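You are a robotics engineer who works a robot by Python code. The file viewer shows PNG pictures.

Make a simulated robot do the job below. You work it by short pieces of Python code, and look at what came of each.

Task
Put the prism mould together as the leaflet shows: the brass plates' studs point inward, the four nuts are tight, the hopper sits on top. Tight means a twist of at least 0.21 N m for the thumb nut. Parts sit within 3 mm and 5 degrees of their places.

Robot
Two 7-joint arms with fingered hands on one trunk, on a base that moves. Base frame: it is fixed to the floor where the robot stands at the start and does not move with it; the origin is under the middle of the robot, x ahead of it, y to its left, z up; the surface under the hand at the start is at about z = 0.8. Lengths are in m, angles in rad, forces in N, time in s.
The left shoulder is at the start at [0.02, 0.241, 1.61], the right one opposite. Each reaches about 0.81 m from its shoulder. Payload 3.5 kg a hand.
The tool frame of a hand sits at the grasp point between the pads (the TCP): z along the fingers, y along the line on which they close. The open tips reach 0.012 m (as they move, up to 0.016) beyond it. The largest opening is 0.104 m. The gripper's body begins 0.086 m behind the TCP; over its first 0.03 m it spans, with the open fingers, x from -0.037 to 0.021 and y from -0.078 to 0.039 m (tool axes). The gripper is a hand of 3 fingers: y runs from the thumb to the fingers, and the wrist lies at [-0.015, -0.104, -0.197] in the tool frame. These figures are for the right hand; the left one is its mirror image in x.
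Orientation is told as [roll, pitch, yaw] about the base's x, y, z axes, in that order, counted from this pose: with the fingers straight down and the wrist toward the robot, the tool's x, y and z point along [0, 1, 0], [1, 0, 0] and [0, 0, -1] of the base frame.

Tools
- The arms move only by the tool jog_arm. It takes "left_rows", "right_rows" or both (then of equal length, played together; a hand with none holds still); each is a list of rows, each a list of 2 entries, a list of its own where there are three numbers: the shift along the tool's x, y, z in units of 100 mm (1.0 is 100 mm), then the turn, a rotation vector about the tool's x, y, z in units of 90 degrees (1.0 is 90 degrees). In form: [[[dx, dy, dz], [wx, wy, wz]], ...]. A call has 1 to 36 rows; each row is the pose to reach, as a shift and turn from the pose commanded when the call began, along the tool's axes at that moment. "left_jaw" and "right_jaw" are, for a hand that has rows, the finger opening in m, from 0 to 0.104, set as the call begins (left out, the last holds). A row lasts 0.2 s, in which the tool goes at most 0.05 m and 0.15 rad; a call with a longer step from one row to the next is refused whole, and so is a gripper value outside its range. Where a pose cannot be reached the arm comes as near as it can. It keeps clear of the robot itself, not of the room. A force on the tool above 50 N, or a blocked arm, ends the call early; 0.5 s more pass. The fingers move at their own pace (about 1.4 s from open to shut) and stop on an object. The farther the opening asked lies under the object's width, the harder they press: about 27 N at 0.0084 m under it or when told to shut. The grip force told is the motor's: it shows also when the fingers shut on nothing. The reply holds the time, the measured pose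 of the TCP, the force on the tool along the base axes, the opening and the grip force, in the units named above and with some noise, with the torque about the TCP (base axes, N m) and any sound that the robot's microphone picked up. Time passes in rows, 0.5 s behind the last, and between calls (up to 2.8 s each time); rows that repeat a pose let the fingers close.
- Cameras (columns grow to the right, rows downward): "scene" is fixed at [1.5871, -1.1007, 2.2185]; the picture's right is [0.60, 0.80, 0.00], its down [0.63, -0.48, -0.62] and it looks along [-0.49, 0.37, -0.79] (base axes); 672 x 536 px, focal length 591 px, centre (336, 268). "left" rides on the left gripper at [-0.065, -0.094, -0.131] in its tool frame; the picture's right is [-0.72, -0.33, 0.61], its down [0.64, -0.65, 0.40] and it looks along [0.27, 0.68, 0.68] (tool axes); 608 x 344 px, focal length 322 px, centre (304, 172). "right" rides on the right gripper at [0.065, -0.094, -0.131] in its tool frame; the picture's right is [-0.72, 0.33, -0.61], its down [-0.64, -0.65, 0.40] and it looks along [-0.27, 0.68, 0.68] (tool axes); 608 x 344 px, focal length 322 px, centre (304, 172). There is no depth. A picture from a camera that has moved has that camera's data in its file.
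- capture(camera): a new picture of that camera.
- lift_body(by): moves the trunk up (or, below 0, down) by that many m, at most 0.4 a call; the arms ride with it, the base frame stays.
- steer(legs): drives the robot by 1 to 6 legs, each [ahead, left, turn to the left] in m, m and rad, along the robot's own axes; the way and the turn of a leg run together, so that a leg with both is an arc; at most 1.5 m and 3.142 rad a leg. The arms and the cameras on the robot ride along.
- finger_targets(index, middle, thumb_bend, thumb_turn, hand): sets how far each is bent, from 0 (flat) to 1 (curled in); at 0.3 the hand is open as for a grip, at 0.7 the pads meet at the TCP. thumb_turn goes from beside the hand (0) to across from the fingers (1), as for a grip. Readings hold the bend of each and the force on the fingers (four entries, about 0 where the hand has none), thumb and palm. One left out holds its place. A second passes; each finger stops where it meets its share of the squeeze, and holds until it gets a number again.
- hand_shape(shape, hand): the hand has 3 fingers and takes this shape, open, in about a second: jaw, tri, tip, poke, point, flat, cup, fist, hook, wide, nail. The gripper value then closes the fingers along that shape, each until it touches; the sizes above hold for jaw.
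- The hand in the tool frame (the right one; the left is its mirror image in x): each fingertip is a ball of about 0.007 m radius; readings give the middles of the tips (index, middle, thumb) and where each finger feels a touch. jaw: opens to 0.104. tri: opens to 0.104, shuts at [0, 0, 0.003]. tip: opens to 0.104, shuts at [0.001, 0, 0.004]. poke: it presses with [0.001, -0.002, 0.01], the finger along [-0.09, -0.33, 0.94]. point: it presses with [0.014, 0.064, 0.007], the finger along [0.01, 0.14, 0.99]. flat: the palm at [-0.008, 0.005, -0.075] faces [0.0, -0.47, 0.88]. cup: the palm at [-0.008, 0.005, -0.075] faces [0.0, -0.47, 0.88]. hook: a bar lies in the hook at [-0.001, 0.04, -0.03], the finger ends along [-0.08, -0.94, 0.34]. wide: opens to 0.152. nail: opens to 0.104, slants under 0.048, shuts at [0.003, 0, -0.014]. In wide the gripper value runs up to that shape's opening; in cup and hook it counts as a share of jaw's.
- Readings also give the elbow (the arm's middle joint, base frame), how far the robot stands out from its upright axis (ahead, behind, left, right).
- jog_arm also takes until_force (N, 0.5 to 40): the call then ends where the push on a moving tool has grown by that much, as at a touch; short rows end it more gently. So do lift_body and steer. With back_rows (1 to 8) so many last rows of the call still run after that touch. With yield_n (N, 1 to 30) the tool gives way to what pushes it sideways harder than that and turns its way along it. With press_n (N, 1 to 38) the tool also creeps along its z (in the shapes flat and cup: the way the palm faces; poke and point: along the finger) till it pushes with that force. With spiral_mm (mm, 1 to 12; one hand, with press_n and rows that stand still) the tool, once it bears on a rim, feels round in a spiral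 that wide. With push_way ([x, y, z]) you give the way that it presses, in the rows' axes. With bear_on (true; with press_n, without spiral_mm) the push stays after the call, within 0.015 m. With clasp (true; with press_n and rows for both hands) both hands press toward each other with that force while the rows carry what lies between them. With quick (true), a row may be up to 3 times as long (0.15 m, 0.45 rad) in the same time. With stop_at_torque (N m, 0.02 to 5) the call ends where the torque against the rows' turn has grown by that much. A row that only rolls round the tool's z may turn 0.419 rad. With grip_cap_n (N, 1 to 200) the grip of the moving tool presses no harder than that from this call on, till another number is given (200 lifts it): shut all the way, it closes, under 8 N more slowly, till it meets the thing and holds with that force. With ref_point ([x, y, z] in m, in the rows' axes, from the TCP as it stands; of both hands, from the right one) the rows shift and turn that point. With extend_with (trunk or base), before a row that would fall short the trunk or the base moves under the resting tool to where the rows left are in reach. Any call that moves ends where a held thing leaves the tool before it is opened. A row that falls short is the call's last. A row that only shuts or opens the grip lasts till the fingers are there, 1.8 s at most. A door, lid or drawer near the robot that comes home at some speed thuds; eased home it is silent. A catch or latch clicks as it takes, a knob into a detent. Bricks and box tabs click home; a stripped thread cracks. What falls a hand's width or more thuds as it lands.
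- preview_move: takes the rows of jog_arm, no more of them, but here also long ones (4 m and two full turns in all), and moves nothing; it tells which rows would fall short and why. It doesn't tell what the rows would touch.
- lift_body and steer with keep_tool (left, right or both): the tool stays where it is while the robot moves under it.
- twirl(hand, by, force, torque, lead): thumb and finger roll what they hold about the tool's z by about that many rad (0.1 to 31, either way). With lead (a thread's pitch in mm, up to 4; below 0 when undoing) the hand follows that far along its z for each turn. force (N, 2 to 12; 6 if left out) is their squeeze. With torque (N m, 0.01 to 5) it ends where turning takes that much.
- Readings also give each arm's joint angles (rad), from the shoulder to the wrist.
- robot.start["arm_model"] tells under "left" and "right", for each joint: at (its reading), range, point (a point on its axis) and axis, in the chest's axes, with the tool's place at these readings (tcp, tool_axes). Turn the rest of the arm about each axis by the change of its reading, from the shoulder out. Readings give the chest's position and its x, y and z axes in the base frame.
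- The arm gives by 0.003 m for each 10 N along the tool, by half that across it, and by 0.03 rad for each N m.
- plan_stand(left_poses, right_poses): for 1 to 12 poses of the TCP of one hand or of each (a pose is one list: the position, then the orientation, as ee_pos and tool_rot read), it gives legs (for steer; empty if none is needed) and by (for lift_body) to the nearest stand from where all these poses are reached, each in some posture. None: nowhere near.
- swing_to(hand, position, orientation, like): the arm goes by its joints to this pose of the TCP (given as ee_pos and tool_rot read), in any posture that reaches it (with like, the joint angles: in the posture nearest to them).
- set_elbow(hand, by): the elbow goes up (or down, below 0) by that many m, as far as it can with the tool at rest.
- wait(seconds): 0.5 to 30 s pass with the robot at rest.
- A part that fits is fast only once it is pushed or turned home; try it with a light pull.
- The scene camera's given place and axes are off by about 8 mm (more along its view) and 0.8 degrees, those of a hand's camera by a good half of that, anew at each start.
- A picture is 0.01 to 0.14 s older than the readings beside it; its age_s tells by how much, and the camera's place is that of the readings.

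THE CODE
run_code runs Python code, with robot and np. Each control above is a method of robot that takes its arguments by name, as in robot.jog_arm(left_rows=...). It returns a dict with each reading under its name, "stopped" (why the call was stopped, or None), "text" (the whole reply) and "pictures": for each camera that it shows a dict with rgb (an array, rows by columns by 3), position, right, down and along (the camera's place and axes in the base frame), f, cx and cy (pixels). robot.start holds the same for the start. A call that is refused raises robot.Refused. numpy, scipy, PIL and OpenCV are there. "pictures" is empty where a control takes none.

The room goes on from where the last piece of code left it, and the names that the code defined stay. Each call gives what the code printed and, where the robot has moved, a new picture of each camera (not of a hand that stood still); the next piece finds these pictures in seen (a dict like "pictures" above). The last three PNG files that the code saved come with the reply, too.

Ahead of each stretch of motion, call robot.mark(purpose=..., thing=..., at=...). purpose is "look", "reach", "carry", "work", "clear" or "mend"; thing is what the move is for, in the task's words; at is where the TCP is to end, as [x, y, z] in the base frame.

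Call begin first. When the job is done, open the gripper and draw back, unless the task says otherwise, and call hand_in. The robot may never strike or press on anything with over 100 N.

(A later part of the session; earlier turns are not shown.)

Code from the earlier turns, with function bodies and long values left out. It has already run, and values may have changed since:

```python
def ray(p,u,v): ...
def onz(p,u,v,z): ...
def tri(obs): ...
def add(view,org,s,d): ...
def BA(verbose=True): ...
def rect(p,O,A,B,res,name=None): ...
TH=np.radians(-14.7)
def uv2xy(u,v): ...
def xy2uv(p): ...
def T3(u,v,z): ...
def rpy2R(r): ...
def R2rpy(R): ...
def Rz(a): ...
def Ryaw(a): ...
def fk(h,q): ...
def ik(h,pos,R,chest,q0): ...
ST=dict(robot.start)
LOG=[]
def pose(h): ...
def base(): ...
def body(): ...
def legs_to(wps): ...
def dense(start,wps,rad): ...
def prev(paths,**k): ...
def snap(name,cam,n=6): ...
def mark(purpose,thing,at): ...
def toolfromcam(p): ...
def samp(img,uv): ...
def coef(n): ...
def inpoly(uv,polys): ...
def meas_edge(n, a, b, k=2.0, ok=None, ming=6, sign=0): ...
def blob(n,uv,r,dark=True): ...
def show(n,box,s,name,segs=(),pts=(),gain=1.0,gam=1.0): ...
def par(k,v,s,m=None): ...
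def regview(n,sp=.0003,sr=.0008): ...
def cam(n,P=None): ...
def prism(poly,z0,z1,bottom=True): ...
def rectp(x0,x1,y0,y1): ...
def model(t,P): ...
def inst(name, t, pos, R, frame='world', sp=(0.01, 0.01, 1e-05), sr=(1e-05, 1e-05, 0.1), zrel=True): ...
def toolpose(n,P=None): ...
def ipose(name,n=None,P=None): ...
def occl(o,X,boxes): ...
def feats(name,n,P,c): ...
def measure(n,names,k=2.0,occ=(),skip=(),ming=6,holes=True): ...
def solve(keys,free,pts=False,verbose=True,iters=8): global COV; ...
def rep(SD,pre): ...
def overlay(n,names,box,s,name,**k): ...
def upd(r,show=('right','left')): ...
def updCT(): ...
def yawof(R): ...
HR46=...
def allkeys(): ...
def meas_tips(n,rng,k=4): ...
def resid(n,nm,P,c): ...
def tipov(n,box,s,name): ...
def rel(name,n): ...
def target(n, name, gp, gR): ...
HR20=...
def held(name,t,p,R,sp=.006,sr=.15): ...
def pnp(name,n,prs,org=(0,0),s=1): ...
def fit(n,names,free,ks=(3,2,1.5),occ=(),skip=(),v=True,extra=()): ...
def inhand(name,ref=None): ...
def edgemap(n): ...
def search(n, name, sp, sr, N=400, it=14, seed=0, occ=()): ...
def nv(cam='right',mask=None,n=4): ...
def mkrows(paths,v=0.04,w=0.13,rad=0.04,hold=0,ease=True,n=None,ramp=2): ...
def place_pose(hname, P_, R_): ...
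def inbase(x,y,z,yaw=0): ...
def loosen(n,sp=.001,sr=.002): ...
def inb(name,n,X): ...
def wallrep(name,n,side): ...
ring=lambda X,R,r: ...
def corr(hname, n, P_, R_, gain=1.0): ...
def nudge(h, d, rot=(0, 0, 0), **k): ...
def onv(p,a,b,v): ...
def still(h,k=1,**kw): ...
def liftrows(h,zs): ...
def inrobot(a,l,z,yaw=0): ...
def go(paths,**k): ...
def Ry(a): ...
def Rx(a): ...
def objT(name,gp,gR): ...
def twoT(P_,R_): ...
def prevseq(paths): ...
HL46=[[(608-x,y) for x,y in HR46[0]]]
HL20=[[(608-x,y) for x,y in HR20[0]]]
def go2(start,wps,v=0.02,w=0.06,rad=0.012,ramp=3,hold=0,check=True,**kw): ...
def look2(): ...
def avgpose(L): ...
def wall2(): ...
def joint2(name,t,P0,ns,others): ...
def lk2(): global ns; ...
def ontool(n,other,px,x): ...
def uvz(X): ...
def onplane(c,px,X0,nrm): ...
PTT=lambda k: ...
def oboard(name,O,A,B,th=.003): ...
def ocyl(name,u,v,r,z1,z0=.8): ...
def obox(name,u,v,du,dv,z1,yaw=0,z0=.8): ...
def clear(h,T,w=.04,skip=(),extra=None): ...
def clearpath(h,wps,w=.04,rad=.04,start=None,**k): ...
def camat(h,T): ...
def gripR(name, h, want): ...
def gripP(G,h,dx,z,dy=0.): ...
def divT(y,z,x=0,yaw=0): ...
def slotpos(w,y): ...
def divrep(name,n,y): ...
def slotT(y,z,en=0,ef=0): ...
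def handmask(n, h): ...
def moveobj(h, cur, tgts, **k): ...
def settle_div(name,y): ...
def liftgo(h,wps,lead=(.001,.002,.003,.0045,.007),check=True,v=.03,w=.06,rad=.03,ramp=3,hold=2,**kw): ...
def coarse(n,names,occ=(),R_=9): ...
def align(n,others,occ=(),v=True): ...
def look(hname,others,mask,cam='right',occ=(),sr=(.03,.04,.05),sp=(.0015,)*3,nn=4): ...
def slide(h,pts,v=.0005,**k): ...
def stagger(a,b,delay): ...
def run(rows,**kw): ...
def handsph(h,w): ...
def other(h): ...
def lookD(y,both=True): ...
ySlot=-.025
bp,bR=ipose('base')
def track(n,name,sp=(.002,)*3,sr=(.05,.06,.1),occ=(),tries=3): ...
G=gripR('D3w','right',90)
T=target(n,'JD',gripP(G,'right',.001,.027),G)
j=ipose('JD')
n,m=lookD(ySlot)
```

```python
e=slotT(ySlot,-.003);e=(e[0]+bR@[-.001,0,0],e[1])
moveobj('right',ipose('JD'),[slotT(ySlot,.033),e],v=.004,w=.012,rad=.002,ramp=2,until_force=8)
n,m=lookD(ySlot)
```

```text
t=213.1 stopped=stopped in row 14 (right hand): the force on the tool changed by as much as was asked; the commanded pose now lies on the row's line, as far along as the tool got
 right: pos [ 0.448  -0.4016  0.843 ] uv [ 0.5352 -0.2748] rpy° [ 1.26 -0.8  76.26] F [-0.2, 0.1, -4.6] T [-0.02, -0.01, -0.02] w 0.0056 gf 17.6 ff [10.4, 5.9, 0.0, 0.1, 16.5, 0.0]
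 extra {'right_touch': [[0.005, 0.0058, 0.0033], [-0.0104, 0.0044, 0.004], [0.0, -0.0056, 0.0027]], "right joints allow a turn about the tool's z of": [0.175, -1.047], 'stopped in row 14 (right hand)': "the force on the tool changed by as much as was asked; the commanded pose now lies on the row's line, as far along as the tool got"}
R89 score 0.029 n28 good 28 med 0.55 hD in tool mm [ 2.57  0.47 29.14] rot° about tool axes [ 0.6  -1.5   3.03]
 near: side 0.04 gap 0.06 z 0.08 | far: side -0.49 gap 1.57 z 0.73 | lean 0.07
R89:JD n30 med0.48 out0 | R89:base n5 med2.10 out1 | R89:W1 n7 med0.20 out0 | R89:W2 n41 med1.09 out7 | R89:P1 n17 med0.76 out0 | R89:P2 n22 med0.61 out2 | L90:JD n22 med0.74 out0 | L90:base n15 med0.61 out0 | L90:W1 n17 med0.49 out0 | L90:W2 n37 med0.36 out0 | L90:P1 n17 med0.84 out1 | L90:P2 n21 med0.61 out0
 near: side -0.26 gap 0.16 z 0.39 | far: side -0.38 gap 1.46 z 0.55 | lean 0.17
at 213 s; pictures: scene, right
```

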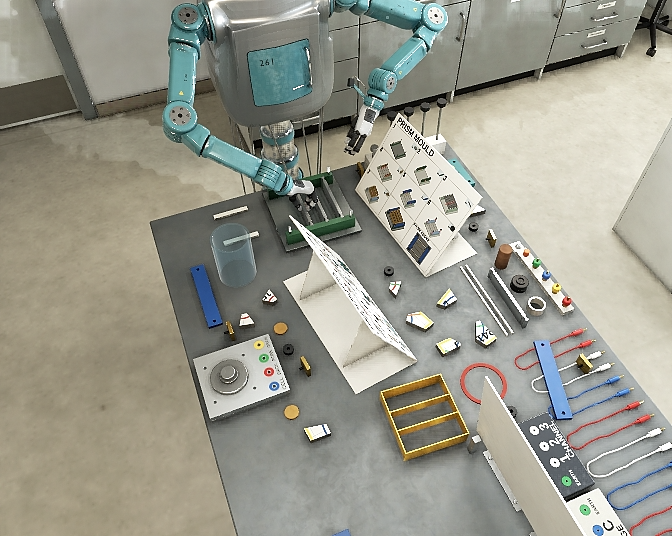

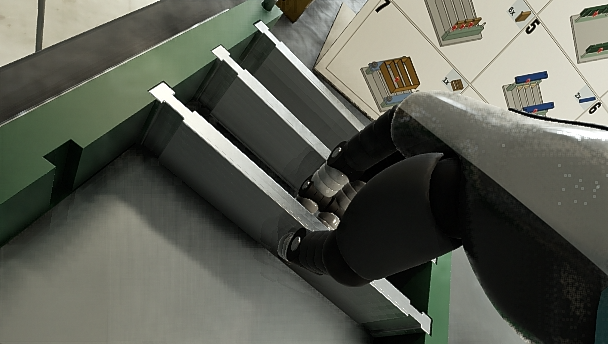

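```python
settle_div('P3',ySlot)
S=cam('S0');px=lambda a,b:(370+a/4,200+b/4)
a,b=onz(S,*px(485,272),.84),onz(S,*px(630,482),.84);print('D4',uvz(a),uvz(b),np.linalg.norm(a-b));d=b-a;inst('D4','div',[*((a+b)/2)[:2],0],Rz(np.arctan2(d[1],d[0])),sp=(.02,.02,1e-5))
def brass_from(name,a,b):
    d=a-b;inst(name,'brass',[*((a+b)/2)[:2],0],Rz(np.arctan2(d[1],d[0])),sp=(.02,.02,1e-5),sr=(1e-5,1e-5,.3));print(name,uvz((a+b)/2),np.linalg.norm(d),np.degrees(yawof(ipose(name)[1])-TH))
brass_from('B2',onz(S,*px(482,120),.839),onz(S,*px(502,158),.839))
brass_from('B3',onz(S,*px(846,618),.839),onz(S,*px(886,668),.839))
pb=lambda a,b:(140+a/4,150+b/4)
brass_from('B4',onz(S,*pb(650,828),.839),onz(S,*pb(675,872),.839))
brass_from('B5',onz(S,*pb(350,688),.839),onz(S,*pb(370,732),.839))
a,b=onz(S,*px(690,579),.812),onz(S,*px(773,851),.812);print('U2',uvz(a),uvz(b),np.linalg.norm(a-b));d=b-a;inst('U2','blue',[*((a+b)/2)[:2],.004],Rz(np.arctan2(d[1],d[0])),sp=(.02,.02,.004),sr=(.1,.05,.2))
for nm,p_,z in(('brown',px(523,258),.8),('blackpuck',px(597,348),.8),('ring',px(664,440),.8),('bar0',px(575,180),.815),('bar1',px(795,440),.815),('rod0',px(372,265),.803),('rod1',px(560,535),.803),('cab',(614,229),0),('cab2',(672,291),0),('board3 foot',px(402,1008),.8),('box',px(715,852),.835),('box2',px(597,895),.835),('far cab',(255,152),0),('far cab2',(600,52),0)):print(nm,uvz(onz(S,*p_,z)))
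ft=onz(S,*px(402,1008),.8)
o,d=ray(S,*px(465,705));
for z in(1.0,1.05,1.1,1.15):print('board3 top if z',z,uvz(o+d*(z-o[2])/d[2]))
print('brown top',onplane(S,px(543,197),onz(S,*px(523,258),.8),np.array([*uv2xy(1,0),0])))
p0,R0_=pose('right')
DR={'right':inrobot(.44,-.24,1.135),'left':inrobot(.44,.24,1.135)}
paths={'right':[(p0+[0,0,.08],R0_),DR['right']],'left':[(T3(.47,-.05,1.10),None),DR['left']]}
for h in paths:print(clearpath(h,paths[h],.026))
prev(paths)
show('R23',(330,0,520,130),6,'a.png')
```

```text
D4 [0.9733 0.1534 0.84  ] [1.1694 0.1495 0.84  ] 0.19612473078760737
B2 [0.8618 0.2268 0.839 ] 0.03994639313229785 171.0880938625131
B3 [1.333  0.2226 0.839 ] 0.04043240826669517 181.967382952411
B4 [ 1.0635 -0.4581  0.839 ] 0.03688235791280589 186.25773114453423
B5 [ 0.8847 -0.6123  0.839 ] 0.03959054120257676 184.56991328743712
U2 [1.2384 0.1601 0.812 ] [1.4246 0.0955 0.812 ] 0.19708931068611343
brown [0.948  0.2109 0.8   ]
blackpuck [1.0416 0.2162 0.8   ]
ring [1.1294 0.2156 0.8   ]
bar0 [0.9058 0.2794 0.815 ]
bar1 [1.1712 0.2916 0.815 ]
rod0 [0.9129 0.1002 0.803 ]
rod1 [1.1713 0.1024 0.803 ]
cab [0.4749 1.3512 0.    ]
cab2 [0.8879 1.3516 0.    ]
board3 foot [ 1.4227 -0.1658  0.8   ]
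box [1.4181 0.0496 0.835 ]
box2 [ 1.4149 -0.0329  0.835 ]
far cab [-0.7605 -0.1395  0.    ]
far cab2 [-0.8555  2.2788  0.    ]
board3 top if z 1.0 [ 1.3372 -0.1155  1.    ]
board3 top if z 1.05 [ 1.3567 -0.1381  1.05  ]
board3 top if z 1.1 [ 1.3761 -0.1608  1.1   ]
board3 top if z 1.15 [ 1.3956 -0.1835  1.15  ]
brown top [ 0.9703 -0.0372  0.8719]
[(0.073, 'wall1', 5), (0.0801, 'wall-1', 2), (0.0845, 'post1-1', 15), (0.1116, 'post-1-1', 10)]
[(0.0411, 'knob0', 16), (0.0446, 'leaf1', 15), (0.062, 'rod0', 16)]
16 rows: every row is in reach
left fingertips at the last pose, as now bent (base frame): [[0.537, -0.121, 1.131], [0.541, -0.104, 1.131], [0.497, -0.104, 1.132]]
right fingertips at the last pose, as now bent (base frame): [[0.415, -0.571, 1.132], [0.41, -0.589, 1.131], [0.394, -0.572, 1.132]]
at 213 s; pictures: scene, a.png
```

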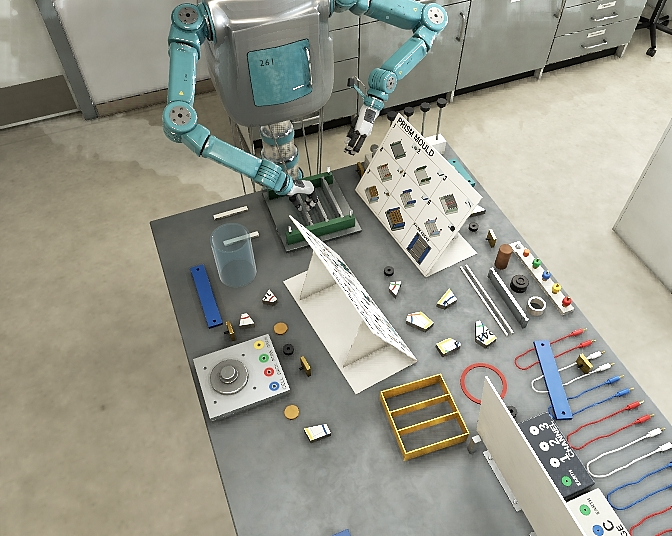

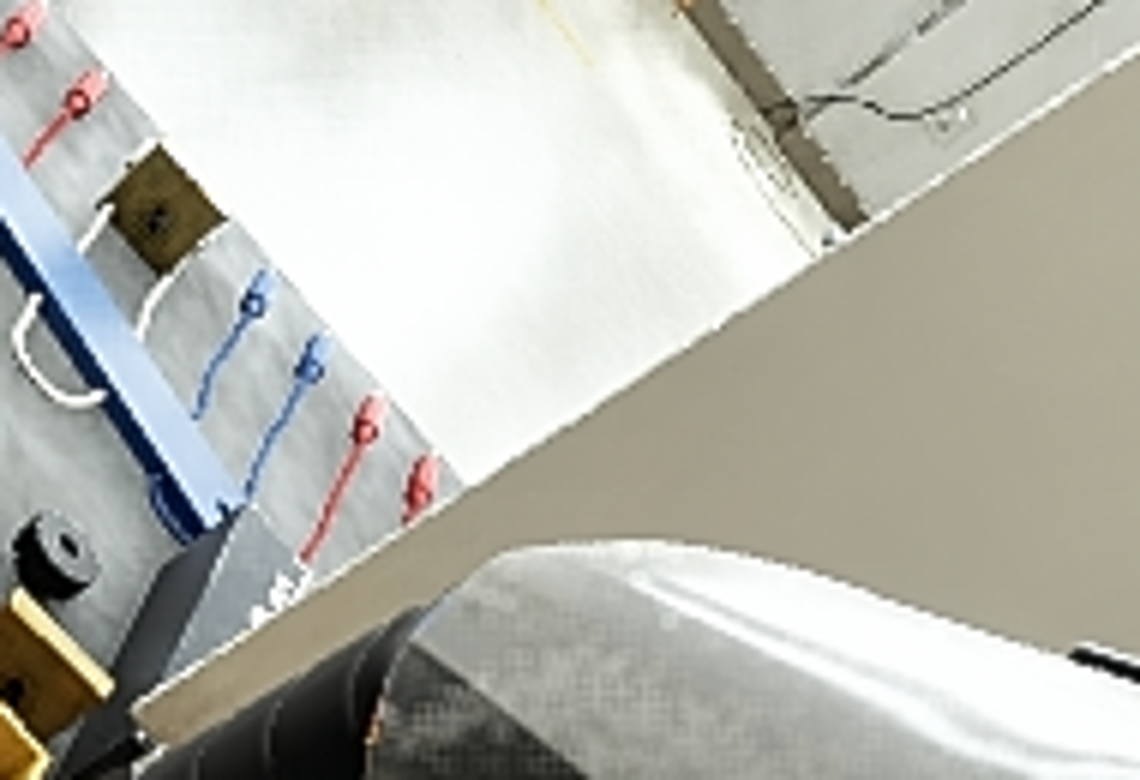

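```python
import inspect
print(pose('right'));print(pose('left'));print(base())
```

```text
(array([ 0.448 , -0.4016,  0.843 ]), array([[-0.9712,  0.2375, -0.018 ],
       [ 0.2371,  0.9713,  0.0188],
       [ 0.022 ,  0.014 , -0.9997]]))
(array([ 0.4049, -0.1909,  0.9592]), array([[ 0.4956,  0.8219, -0.2807],
       [ 0.7099, -0.5696, -0.4142],
       [-0.5003,  0.006 , -0.8658]]))
[ 0.0339 -0.2357 -0.244 ]
at 213 s; pictures: none, as the robot has not moved
```

```python
p0,R0_=pose('right')
DR={'right':inrobot(.44,-.24,1.135),'left':inrobot(.44,.24,1.135)}
mark('clear','steel divider',DR['right'][0])
rr=mkrows({'right':[(p0+[0,0,.08],R0_),DR['right']]},v=.035,w=.13,rad=.04,ramp=3)
rl=mkrows({'left':[(T3(.47,-.05,1.10),None),DR['left']]},v=.035,w=.12)
rows=stagger(rl,rr,3)
print(len(rows['right_rows']))
r=run(rows,right_jaw=.020)
print(ST['right_elbow'],ST['left_elbow'],body())
```

```text
20
t=217.6 stopped=None
 left: pos [ 0.5185 -0.11    1.1354] uv [0.5294 0.0252] rpy° [  0.11  -0.06 -13.87] F [0.1, 0.0, 1.0] T [0.0, 0.01, -0.01] w 0.0272 gf 0.1 ff [0.0, 0.0, 0.0, 0.1, 0.0, 0.0]
 right: pos [ 0.4029 -0.5749  1.1347] uv [ 0.5356 -0.4538] rpy° [  0.11  -0.06 -13.92] F [-0.5, 0.5, 1.2] T [0.03, -0.01, -0.01] w 0.0221 gf 0.1 ff [0.1, 0.1, 0.1, 0.0, 0.1, 0.0]
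 extra {"left joints allow a turn about the tool's z of": [3.84, -1.92], "right joints allow a turn about the tool's z of": [1.92, -3.84]}
base uv [ 0.0926 -0.2194] hd -13.98 chest [ 0.12   -0.2204] 1.2906 [[0.9677, -0.2424, -0.0691], [0.243, 0.97, 0.0], [0.067, -0.0168, 0.9976]] out [0.496, 0.24, 0.563, 0.56] trunk [-0.388, 0.366]
  right q [1.787, 1.121, -1.578, 2.29, 1.103, -1.375, 1.216] elbow [ 0.301  -0.7176] 1.3119
  left q [1.414, 1.089, -1.147, 2.295, 1.047, -1.545, 1.131] elbow [0.2938 0.2786] 1.263
[0.109, -0.7705, 1.3119] [0.3549, 0.1949, 1.263] None
at 218 s; pictures: scene, right, left
```

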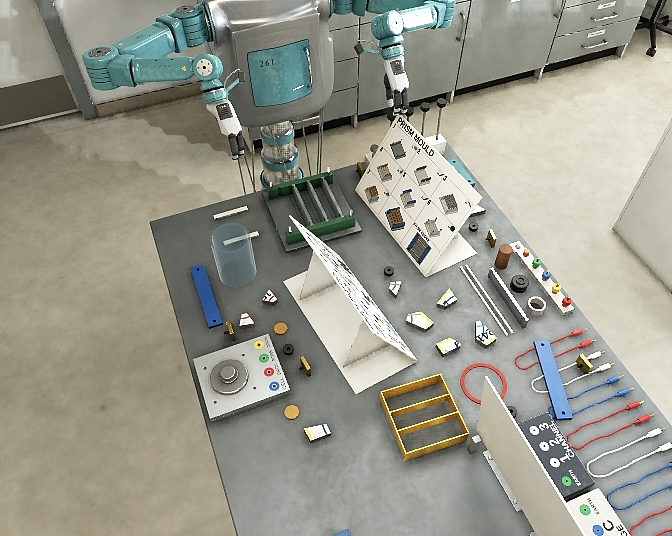

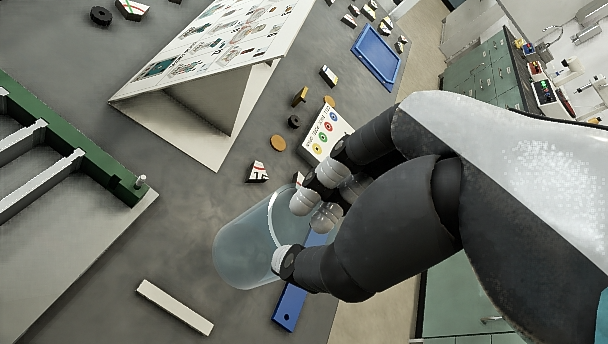

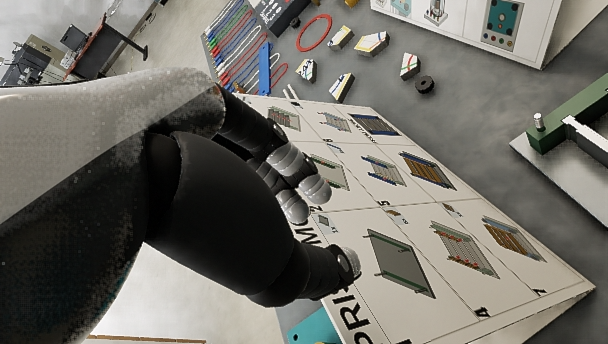

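```python
L=legs_to([(0.05,0.33,0),(0.373,0.66,-90),(1.24,0.62,-90)]);print(np.round(L,3))
mark('reach','fourth steel divider',T3(1.0,0.18,1.135))
r=upd(robot.steer(legs=L));print(r['text'][:300]);body()
```

```text
[[-0.039  0.55  -0.013]
 [-0.005  0.513 -1.571]
 [ 0.04   0.867  0.   ]]
t=229.0 stopped=None
 right: pos [ 1.0062 -0.0727  1.1354] uv [0.9917 0.185 ] rpy° [   0.11    0.   -104.68] F [0.1, -0.5, 0.1] T [0.01, 0.04, -0.01] w 0.0221 gf 0.0 ff [0.0, 0.0, 0.0, 0.1, 0.0, 0.1]
 left: pos [ 1.4697 -0.1946  1.1351] uv [1.471  0.1847] rpy° [   0.11    0.   -104.85] F [0.0, 0.7, 0.0] T [0.01, 0.01, -0.06] w 0.0272 gf 0.0 ff [0.0, 0.1, 0.1, 0.0, 0.0, 0.1]
 extra {'cut short': 'leg 2'}
time_s: 229.0
left_ee_pos: [1.4697, -0.1946, 1.1351]
left_tool_rot: [0.002, 0.0, -1.83]
left_wrist_force: [0.0, 0.7, 0.0]
left_torque: [0.01, 0.01, -0.06]
left_grip_width: 0.0272
left_finger_force: 0.0
left_shape: jaw
left_bend: [0.59, 0.6, 0.6, 1.0]
left_finger forces: [0.0, 0.1, 0.1, 0.0, 0.0, 0.1
base uv [1.2302 0.6233] hd -105.42 chest [1.232  0.5985] 1.2923 [[-0.2584, -0.9636, -0.0692], [0.9659, -0.259, -0.0004], [-0.0176, -0.0669, 0.9976]] out [0.496, 0.24, 0.564, 0.559] trunk [-0.386, 0.368]
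  right q [1.787, 1.119, -1.578, 2.288, 1.105, -1.375, 1.215] elbow [0.7326 0.4241] 1.3129
  left q [1.414, 1.089, -1.147, 2.295, 1.047, -1.545, 1.131] elbow [1.7266 0.4125] 1.2665
at 229 s; pictures: scene, right, left
```

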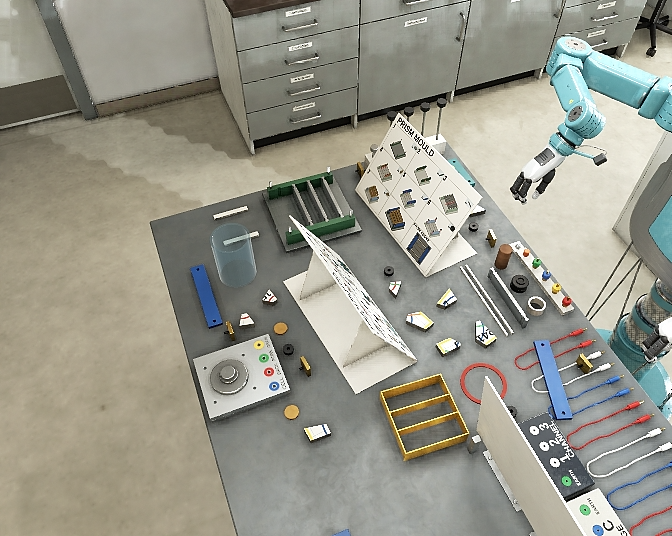

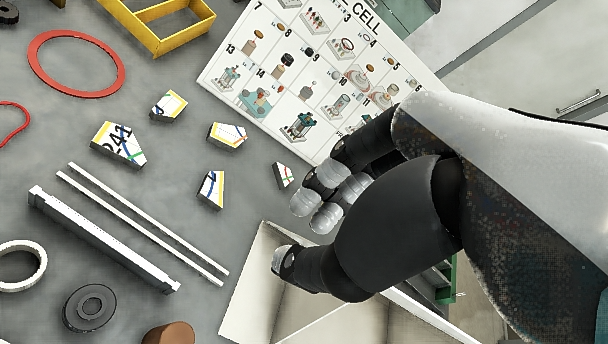

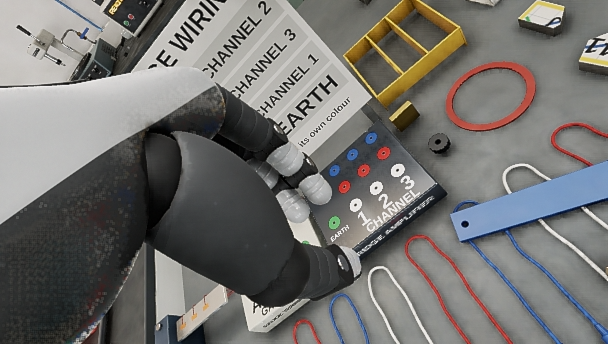

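```python
nR=nv('right',HR20,4);nL=nv('left',HL20,4);print(nR,nL)
print(uvz(ipose('D4')[0]),np.degrees(yawof(ipose('D4')[1])-TH))
overlay(nR,['D4'],(0,120,300,344),4,'a.png')
overlay(nL,['U2','B3'],(304,0,608,344),3,'b.png',gam=.8)
```

```text
R91 L92
[1.0714 0.1514 0.8001] -1.1397503864296488
at 229 s; pictures: a.png, b.png
```

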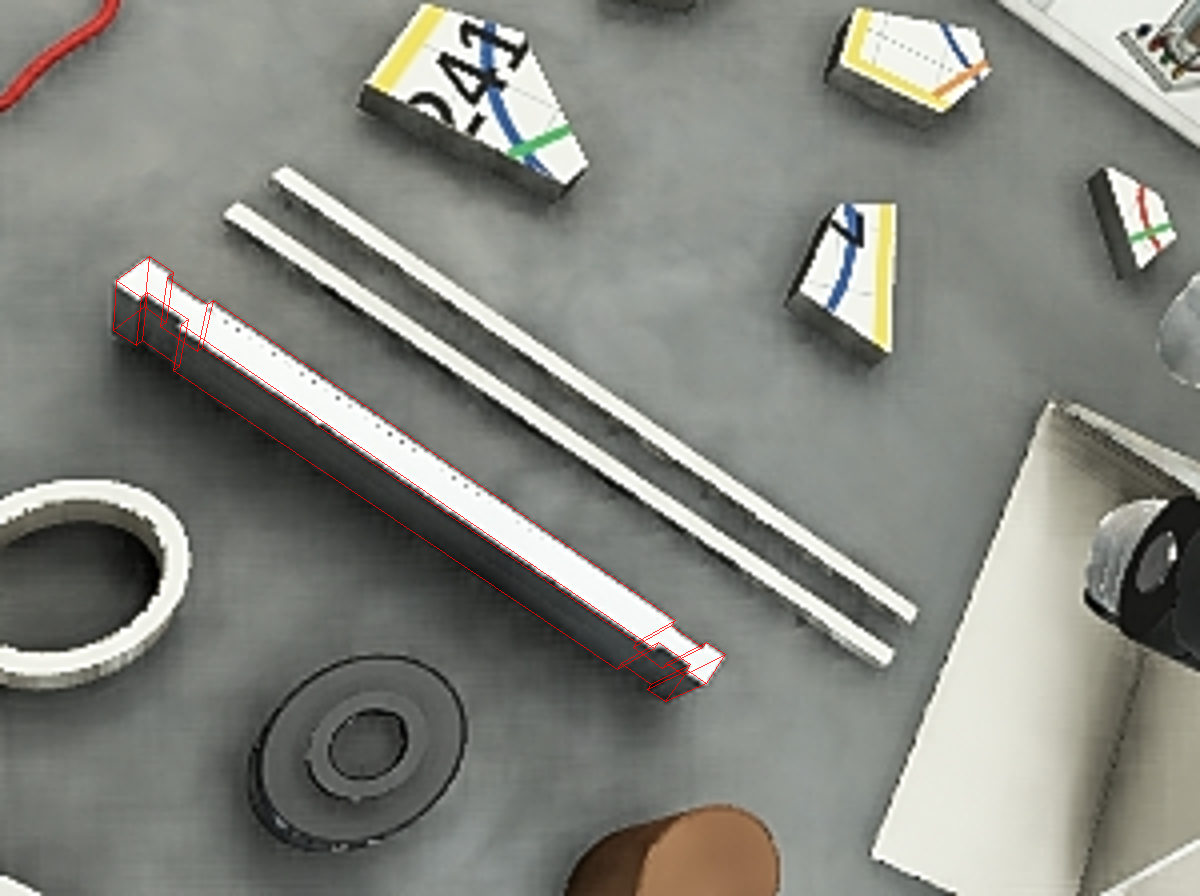

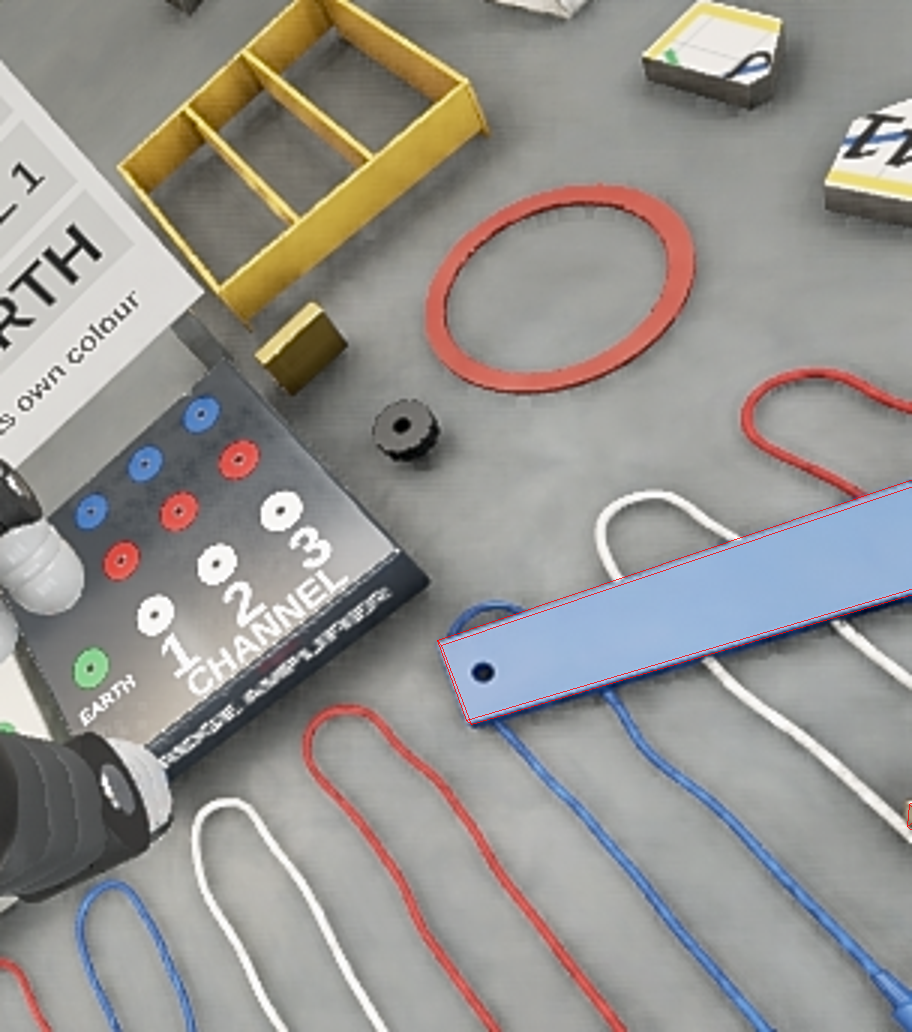

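```python
fit(nR,['D4'],['o.D4.'])
c=cam(nL)
f=lambda x,y:(304+x/3,y/3)
for nm,xy,z in [('B6 top a',(255,356),.8388),('B6 top b',(314,302),.8388),('B6 c',(268,366),.8388),('B6 d',(324,311),.8388),('bot',(293,393),.8),('bot2',(347,343),.8),('N4',(402,426),.817),('box corner bot',(430,582),.8),('box top',(397,549),.835),('box top far',(230,360),.835)]:
    print(nm,uvz(onz(c,*f(*xy),z)).round(4))
show(nL,(150,0,460,200),4,'a.png')
show('S0',(440,350,672,536),4,'b.png')
snap('S2','scene',4);show('S2',(440,350,672,536),4,'c.png')
```

```text
R91:D4 n28 med0.18 out2
B6 top a [ 1.4037 -0.1088  0.8388]
B6 top b [ 1.3617 -0.1097  0.8388]
B6 c [ 1.4024 -0.0968  0.8388]
B6 d [ 1.3617 -0.0999  0.8388]
bot [ 1.4015 -0.1024  0.8   ]
bot2 [ 1.3612 -0.1044  0.8   ]
N4 [ 1.3748 -0.0257  0.817 ]
box corner bot [1.4162 0.0423 0.8   ]
box top [1.4171 0.0371 0.835 ]
box top far [ 1.4151 -0.1228  0.835 ]
at 229 s; pictures: a.png, b.png, c.png
```

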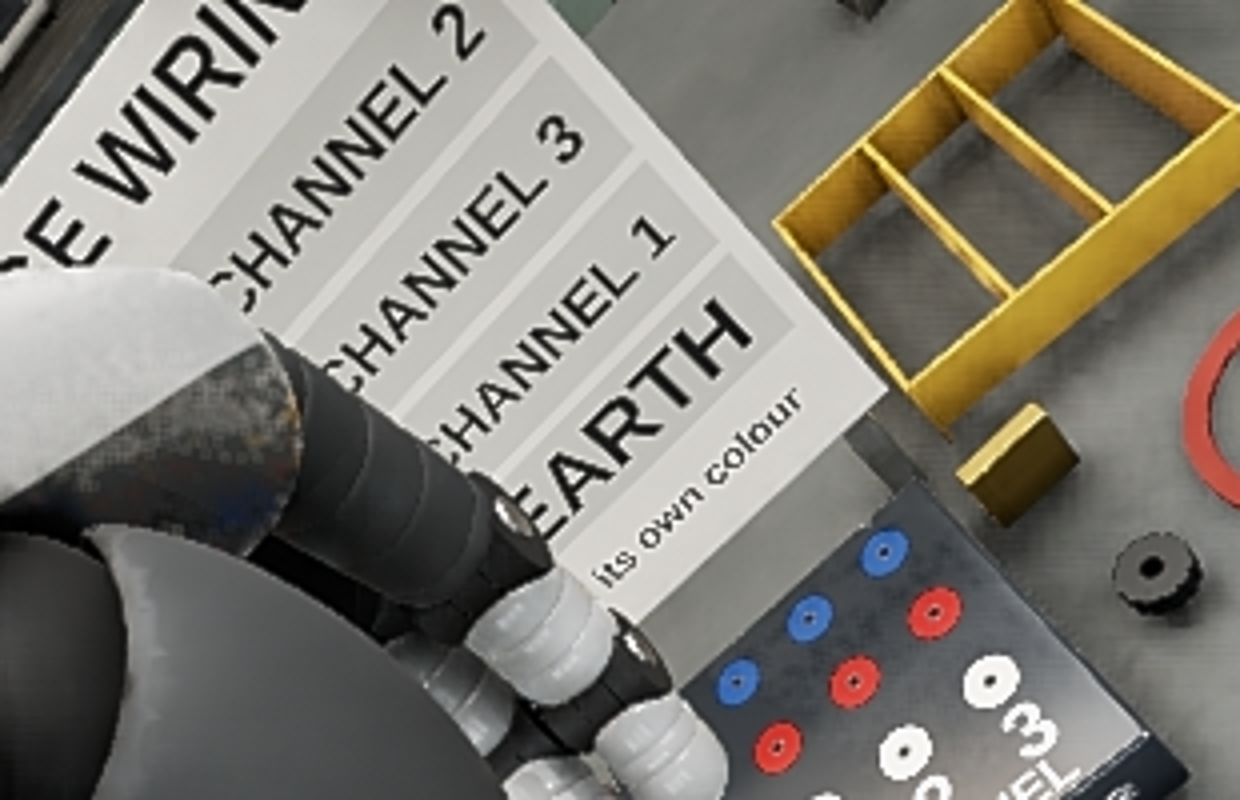

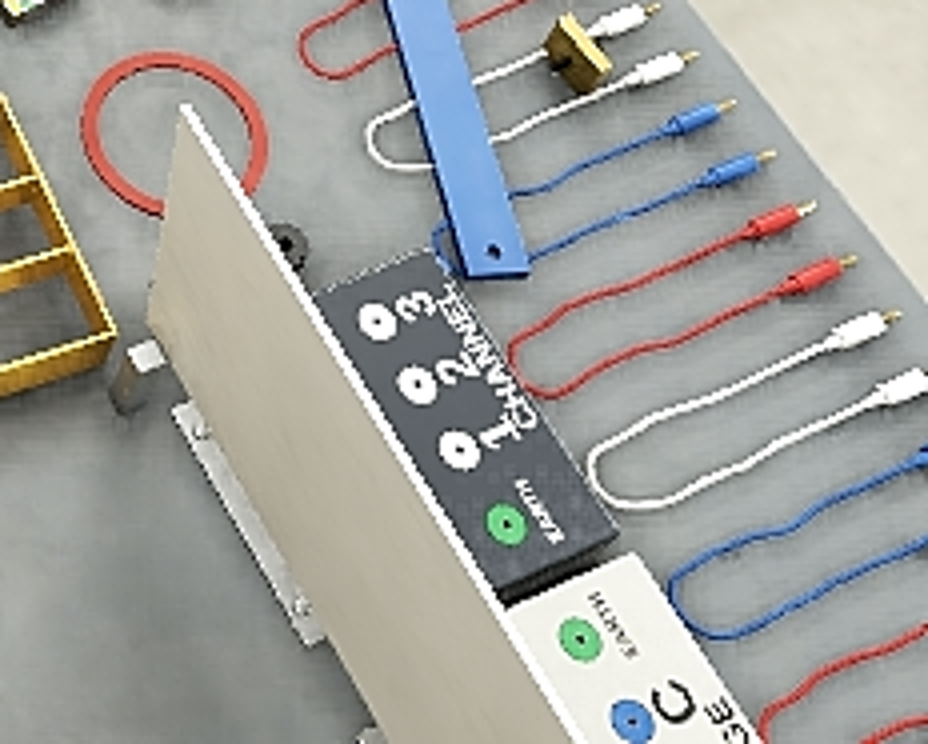

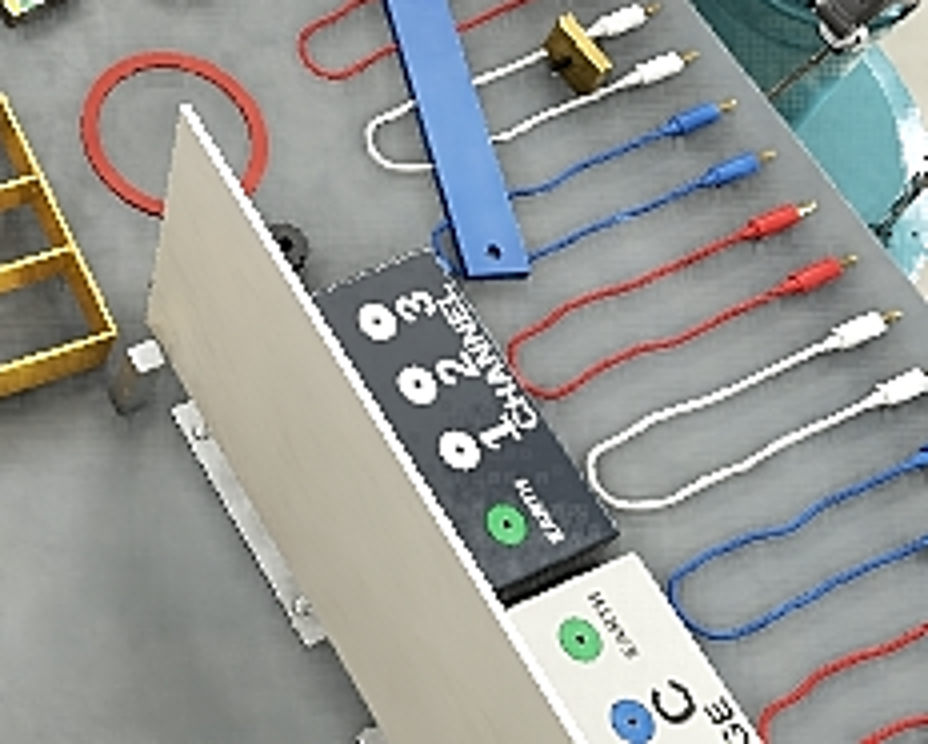

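```python
cS=cam('S0')
X,e=tri([(c,372,96.75),(cS,478.5,431.25)]);print(uvz(X),e)
o,d1=ray(c,372,96.75);_,d2=ray(c,287,0);nrm=np.cross(d1,d2)
os,ds=ray(cS,486.5,376);Xt=os+ds*((o-os)@nrm)/(ds@nrm);print(uvz(Xt))
# top edge direction
Xe=onz(cS,440+575/4,350+730/4,Xt[2]);print(uvz(Xe))
Xb=onz(c,150+640/4,625/4,X[2]);print(uvz(Xb))
# post
print(uvz(onz(cS,440+125/4,350+405/4,.8)),uvz(tri([(c,150+857/4,420/4),(cS,440+160/4,350+358/4)])[0]))
cR=cam(nR)
for nm,xy,z in [('cyl top',(712,865),.875),('puck',(362,750),.82),('ring',(65,575),.82),('rod a',(232,211),.804),('rod a2',(885,657),.804),('rod b',(281,174),.804),('rod b2',(909,614),.804)]:
    print(nm,uvz(onz(cR,xy[0]/4,120+xy[1]/4,z)).round(4))
show('S0',(470,210,610,390),6,'a.png')
```

```text
[ 1.4019 -0.1467  0.8662] [array([-0.6493,  1.0537]), array([-0.5112, -0.7497])]
[ 1.4003 -0.1886  1.1629]
[ 1.7104 -0.1889  1.1629]
[ 1.5494 -0.1437  0.8662]
[ 1.4218 -0.1632  0.8   ] [ 1.4198 -0.1514  0.8602]
cyl top [0.9518 0.2058 0.875 ]
puck [1.0397 0.2148 0.82  ]
ring [1.1255 0.2146 0.82  ]
rod a [1.1745 0.1084 0.804 ]
rod a2 [0.9161 0.1074 0.804 ]
rod b [1.1742 0.0899 0.804 ]
rod b2 [0.9162 0.0893 0.804 ]
at 229 s; pictures: a.png
```

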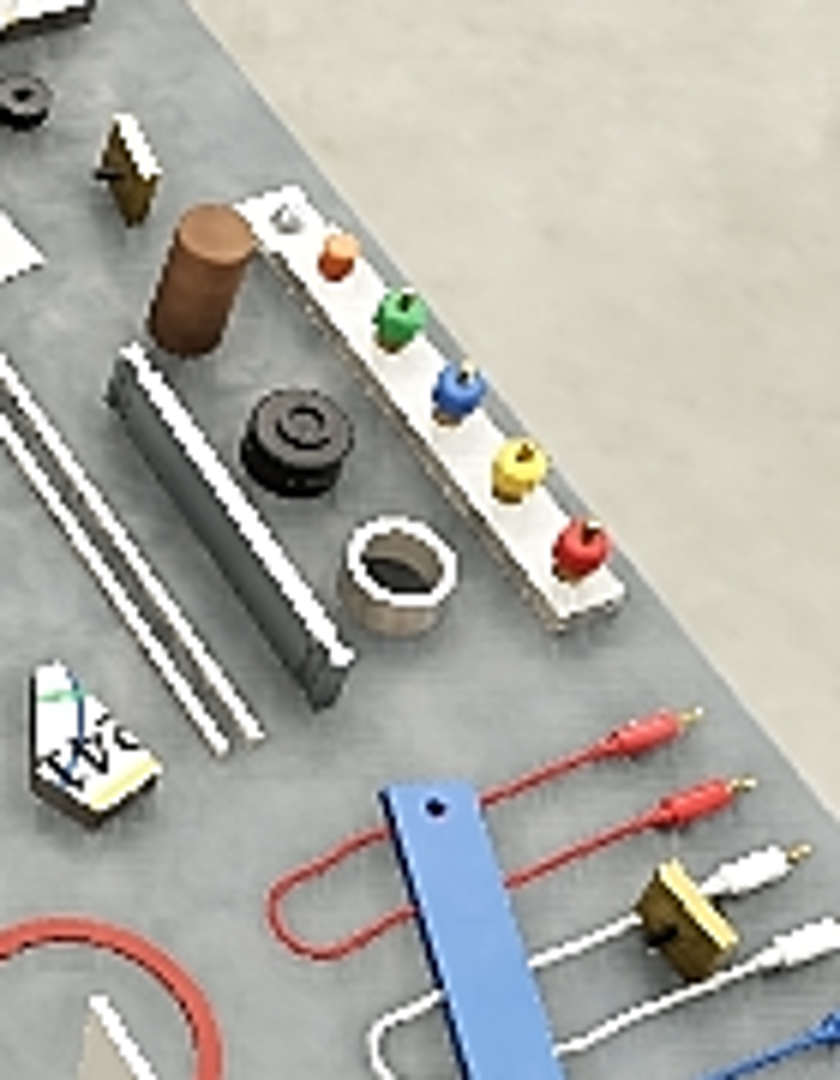

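```python
oboard('board3',X,Xe-Xt,Xt-X)
obox('boardpost',1.42,-.16,.014,.014,.865)
obox('darkbox',1.416+.13,-.043,.26,.168,.837)
ocyl('brown',.949,.209,.02,.877);ocyl('puck',1.04,.215,.026,.825);ocyl('ring',1.126,.215,.026,.83)
obox('termbar',1.04,.286,.28,.04,.85)
obox('rods',1.045,.099,.26,.025,.806)
inst('B6','brass',T3(1.382,-.1035,0),Rz(TH+np.pi),sp=(.005,.005,1e-5))
fit(nL,['B6'],['o.B6.']);print(uvz(ipose('B6')[0]),np.degrees(yawof(ipose('B6')[1])-TH))
overlay(nL,['B6'],(370,85,440,145),12,'a.png',gam=.7)
G6=gripR('B6','left',-90);T6=objT('B6',gripP(G6,'left',0.001,.030),G6)
print(uvz(T6[0]),np.degrees(R2rpy(T6[1])))
print(clear('left',T6,.026),clear('left',(T6[0],T6[1]@Ry(15)),.026),clear('left',(T6[0],T6[1]@Ry(-15)),.026))
G4=gripR('D4','right',-90);T4=objT('D4',gripP(G4,'right',0.001,.022),G4);print(uvz(T4[0]),clear('right',T4,.034))
prevseq({'left':[T6]});prevseq({'right':[T4]})
print(robot.plan_stand(left_poses=[[*T6[0],*R2rpy(T6[1])]],right_poses=[[*T4[0],*R2rpy(T4[1])]])['text'])
for r_ in LOG:
    pass
print(sorted({(round(r_['chest_position'][2],2) if 'chest_position' in r_ else 0) for r_ in LOG}));print([k for k in ST])
```

```text
L92:B6 n8 med0.29 out0
[ 1.3828 -0.1054  0.8001] 182.4972028357875
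[ 1.3838 -0.1053  0.8301] [   0.        0.     -102.2028]
[(-0.007, 'board3', 5), (0.0045, 'boardpost', 5), (0.0131, 'darkbox', 1)] [(0.0015, 'board3', 5), (0.0125, 'darkbox', 1), (0.0133, 'boardpost', 5)] [(-0.0058, 'board3', 7), (-0.0021, 'boardpost', 5), (0.0142, 'darkbox', 3)]
[1.0704 0.1522 0.8221] [(0.0111, 'puck', 11), (0.0133, 'rods', 0), (0.0268, 'ring', 11)]
left hand would fall short: row 1 (row 1: the arm is stretched; short by 0.063 m and 0.0 rad; the last pose is in reach with the trunk moved by -0.2 m; with extend_with the robot looks for a place from which the rows are in reach)
left fingertips at the last pose, as now bent (base frame): [[1.302, -0.472, 0.826], [1.319, -0.475, 0.826], [1.317, -0.431, 0.827]]
every row is in reach
right fingertips at the last pose, as now bent (base frame): [[1.075, -0.142, 0.818], [1.059, -0.137, 0.817], [1.079, -0.107, 0.818]]
legs: [[0.15, 0.0, 0.0]]
by: -0.1
[0]
['stopped', 'text', 'time_s', 'left_ee_pos', 'left_tool_rot', 'left_wrist_force', 'left_torque', 'left_grip_width', 'left_finger_force', 'left_shape', 'left_bend', 'left_finger forces', 'left_fingertips', 'left_joint angles', 'left_elbow', 'right_ee_pos', 'right_tool_rot', 'right_wrist_force', 'right_torque', 'right_grip_width', 'right_finger_force', 'right_shape', 'right_bend', 'right_finger forces', 'right_fingertips', 'right_joint angles', 'right_elbow', 'trunk travel left (down, up)', 'robot x, y, heading', 'stands out', 'chest position', 'chest axes', 'pictures', 'arm_model', "left joints allow a turn about the tool's z of", "right joints allow a turn about the tool's z of", 'left hand out of reach, approached as far as the arm can', 'left_mean force', 'right_mean force', 'right_touch', 'stopped in row 4 (right hand)', 'stopped in row 16 (right hand)', 'cut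 short', 'stopped in row 6 (right hand)', 'left_touch', 'stopped in row 7 (right hand)', 'stopped in row 13 (right hand)', 'stopped in row 14 (right hand)']
at 229 s; pictures: scene, a.png
```

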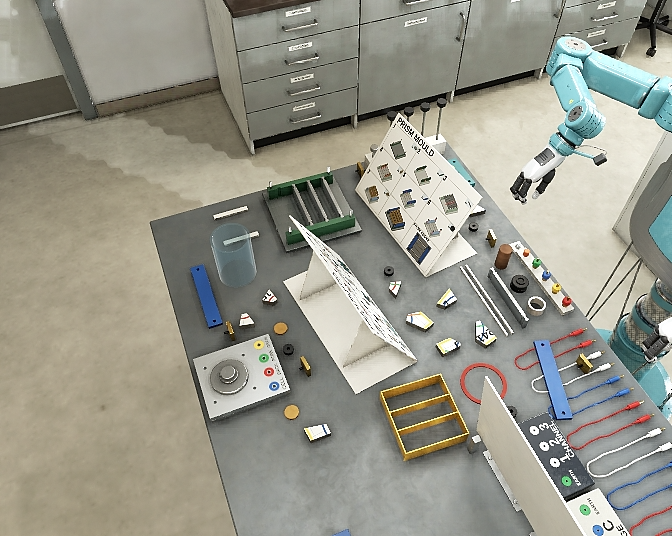

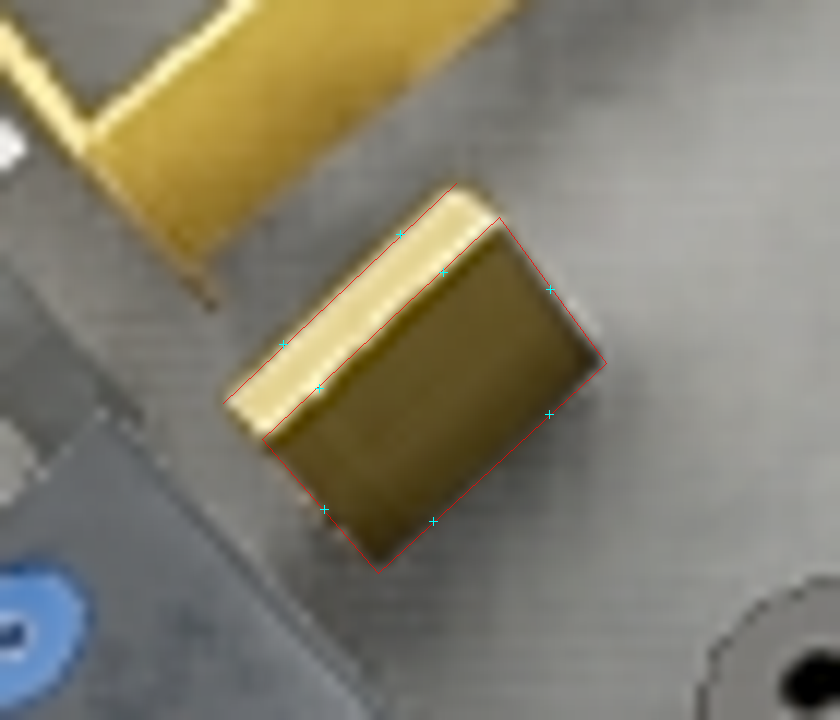

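```python
print(handsph('left',.026).round(3))
for h in('left','right'):
    for roll in(0,10,15,20,25,30):
        for dx in(0,.005):
            G=gripR('B6',h,-90);T=objT('B6',gripP(G,h,0.001,.031),G)
            p=T[0]-np.array([np.cos(TH),np.sin(TH),0])*dx
            print(h,roll,dx,clear(h,(p,T[1]@Ry(roll)),.024))
print(uvz((T6[1]@Ry(15))@np.array([0,0,-.1])+T6[0]))
```

```text
[[-0.006  0.02   0.004  0.007]
 [ 0.011  0.02   0.004  0.007]
 [-0.006  0.029 -0.009  0.008]
 [ 0.011  0.036 -0.009  0.008]
 [-0.008  0.036 -0.034  0.01 ]
 [ 0.014  0.043 -0.034  0.01 ]
 [-0.009  0.033 -0.055  0.011]
 [ 0.015  0.036 -0.055  0.011]
 [-0.01   0.026 -0.078  0.013]
 [ 0.016  0.026 -0.078  0.013]
 [-0.    -0.02   0.003  0.008]
 [-0.    -0.03  -0.017  0.01 ]
 [-0.    -0.044 -0.042  0.014]
 [-0.    -0.042 -0.075  0.02 ]
 [ 0.006  0.    -0.1    0.032]
 [ 0.008 -0.04  -0.12   0.036]
 [ 0.012 -0.07  -0.155  0.04 ]
 [ 0.015 -0.104 -0.197  0.046]
 [-0.065 -0.097 -0.134  0.02 ]
 [-0.035 -0.085 -0.145  0.012]]
left 0 0 [(-0.0075, 'board3', 5), (0.0049, 'boardpost', 5), (0.0132, 'darkbox', 1)]
left 0 0.005 [(-0.0027, 'board3', 5), (0.0095, 'boardpost', 5), (0.0182, 'darkbox', 1)]
left 10 0 [(-0.0016, 'board3', 5), (0.0106, 'boardpost', 5), (0.0126, 'darkbox', 1)]
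left 10 0.005 [(0.0034, 'board3', 5), (0.0153, 'boardpost', 5), (0.0176, 'darkbox', 1)]
left 15 0 [(0.0015, 'board3', 5), (0.0125, 'darkbox', 1), (0.0136, 'boardpost', 5)]
left 15 0.005 [(0.0065, 'board3', 5), (0.0175, 'darkbox', 1), (0.0184, 'boardpost', 5)]
left 20 0 [(0.0047, 'board3', 5), (0.0125, 'darkbox', 1), (0.0154, 'boardpost', 3)]
left 20 0.005 [(0.0097, 'board3', 5), (0.0175, 'darkbox', 1), (0.0198, 'boardpost', 3)]
left 25 0 [(0.0079, 'board3', 5), (0.0125, 'darkbox', 1), (0.0163, 'boardpost', 3)]
left 25 0.005 [(0.0129, 'board3', 5), (0.0175, 'darkbox', 1), (0.0208, 'boardpost', 3)]
left 30 0 [(0.0111, 'board3', 5), (0.0126, 'darkbox', 1), (0.0173, 'boardpost', 3)]
left 30 0.005 [(0.0161, 'board3', 5), (0.0176, 'darkbox', 1), (0.0218, 'boardpost', 3)]
right 0 0 [(0.0013, 'board3', 4), (0.0154, 'boardpost', 4), (0.0193, 'darkbox', 2)]
right 0 0.005 [(0.006, 'board3', 6), (0.0197, 'boardpost', 4), (0.0242, 'darkbox', 2)]
right 10 0 [(0.007, 'board3', 4), (0.0196, 'darkbox', 0), (0.0206, 'boardpost', 4)]
right 10 0.005 [(0.0119, 'board3', 4), (0.0246, 'darkbox', 0), (0.0252, 'boardpost', 4)]
right 15 0 [(0.0099, 'board3', 4), (0.0193, 'darkbox', 0), (0.0233, 'boardpost', 4)]
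right 15 0.005 [(0.0149, 'board3', 4), (0.0243, 'darkbox', 0), (0.028, 'boardpost', 4)]
right 20 0 [(0.0129, 'board3', 4), (0.0192, 'darkbox', 0), (0.0253, 'boardpost', 2)]
right 20 0.005 [(0.0179, 'board3', 4), (0.0242, 'darkbox', 0), (0.0294, 'boardpost', 2)]
right 25 0 [(0.0159, 'board3', 4), (0.019, 'darkbox', 0), (0.026, 'boardpost', 2)]
right 25 0.005 [(0.0209, 'board3', 4), (0.024, 'darkbox', 0), (0.0302, 'boardpost', 2)]
right 30 0 [(0.0189, 'board3', 4), (0.019, 'darkbox', 0), (0.0267, 'boardpost', 2)]
right 30 0.005 [(0.0238, 'board3', 4), (0.024, 'darkbox', 0), (0.031, 'boardpost', 2)]
[ 1.358  -0.1065  0.9267]
at 229 s; pictures: none, as the robot has not moved
```

```python
G4=gripR('D4','right',-90);T4=objT('D4',gripP(G4,'right',0.001,.025),G4)
G3=gripR('B3','left',-90);T3b=objT('B3',gripP(G3,'left',0.0,.034),G3)
print(uvz(T3b[0]),np.degrees(R2rpy(T3b[1])))
paths={'right':[(T4[0]+[0,0,.14],T4[1]),(T4[0]+[0,0,.06],T4[1])],'left':[(T3b[0]+[0,0,.13],T3b[1]),(T3b[0]+[0,0,.05],T3b[1])]}
for h in paths:print(clearpath(h,paths[h],.036))
mark('reach','fourth steel divider and a brass plate',T4[0]+[0,0,.06])
r=go(paths,v=.04,rad=.06,hold=1,right_jaw=.036,left_jaw=.032)
nR=nv('right',HR46+HR20,4);nL=nv('left',HL46+HL20,4)
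overlay(nR,['D4'],(0,0,608,344),2,'a.png');overlay(nL,['B3'],(230,120,460,344),4,'b.png',gam=.8)
```

```text
[1.333  0.2226 0.8341] [   0.        0.     -102.7326]
[(0.054, 'puck', 10), (0.0588, 'ring', 10), (0.0695, 'rods', 0), (0.1044, 'leaf1', 1)]
[(0.1488, 'termbar', 10), (0.1584, 'darkbox', 3), (0.1764, 'ring', 0), (0.3114, 'board3', 5)]
t=231.2 stopped=None
 right: pos [ 1.0749 -0.1217  0.8843] uv [1.0706 0.155 ] rpy° [  -0.23   -0.17 -105.77] F [-1.0, 0.4, 0.0] T [0.01, 0.0, 0.04] w 0.0375 gf 0.0 ff [0.0, 0.0, 0.0, 0.1, 0.0, 0.0]
 left: pos [ 1.3445 -0.1251  0.884 ] uv [1.3322 0.2202] rpy° [  -0.11    0.   -102.5 ] F [-0.5, -0.6, -0.2] T [-0.02, -0.01, 0.02] w 0.0306 gf 0.1 ff [0.0, 0.1, 0.0, 0.1, 0.1, 0.0]
 extra {"left joints allow a turn about the tool's z of": [1.222, -1.571], "right joints allow a turn about the tool's z of": [2.094, -0.873]}
at 231 s; pictures: scene, right, left, a.png, b.png
```

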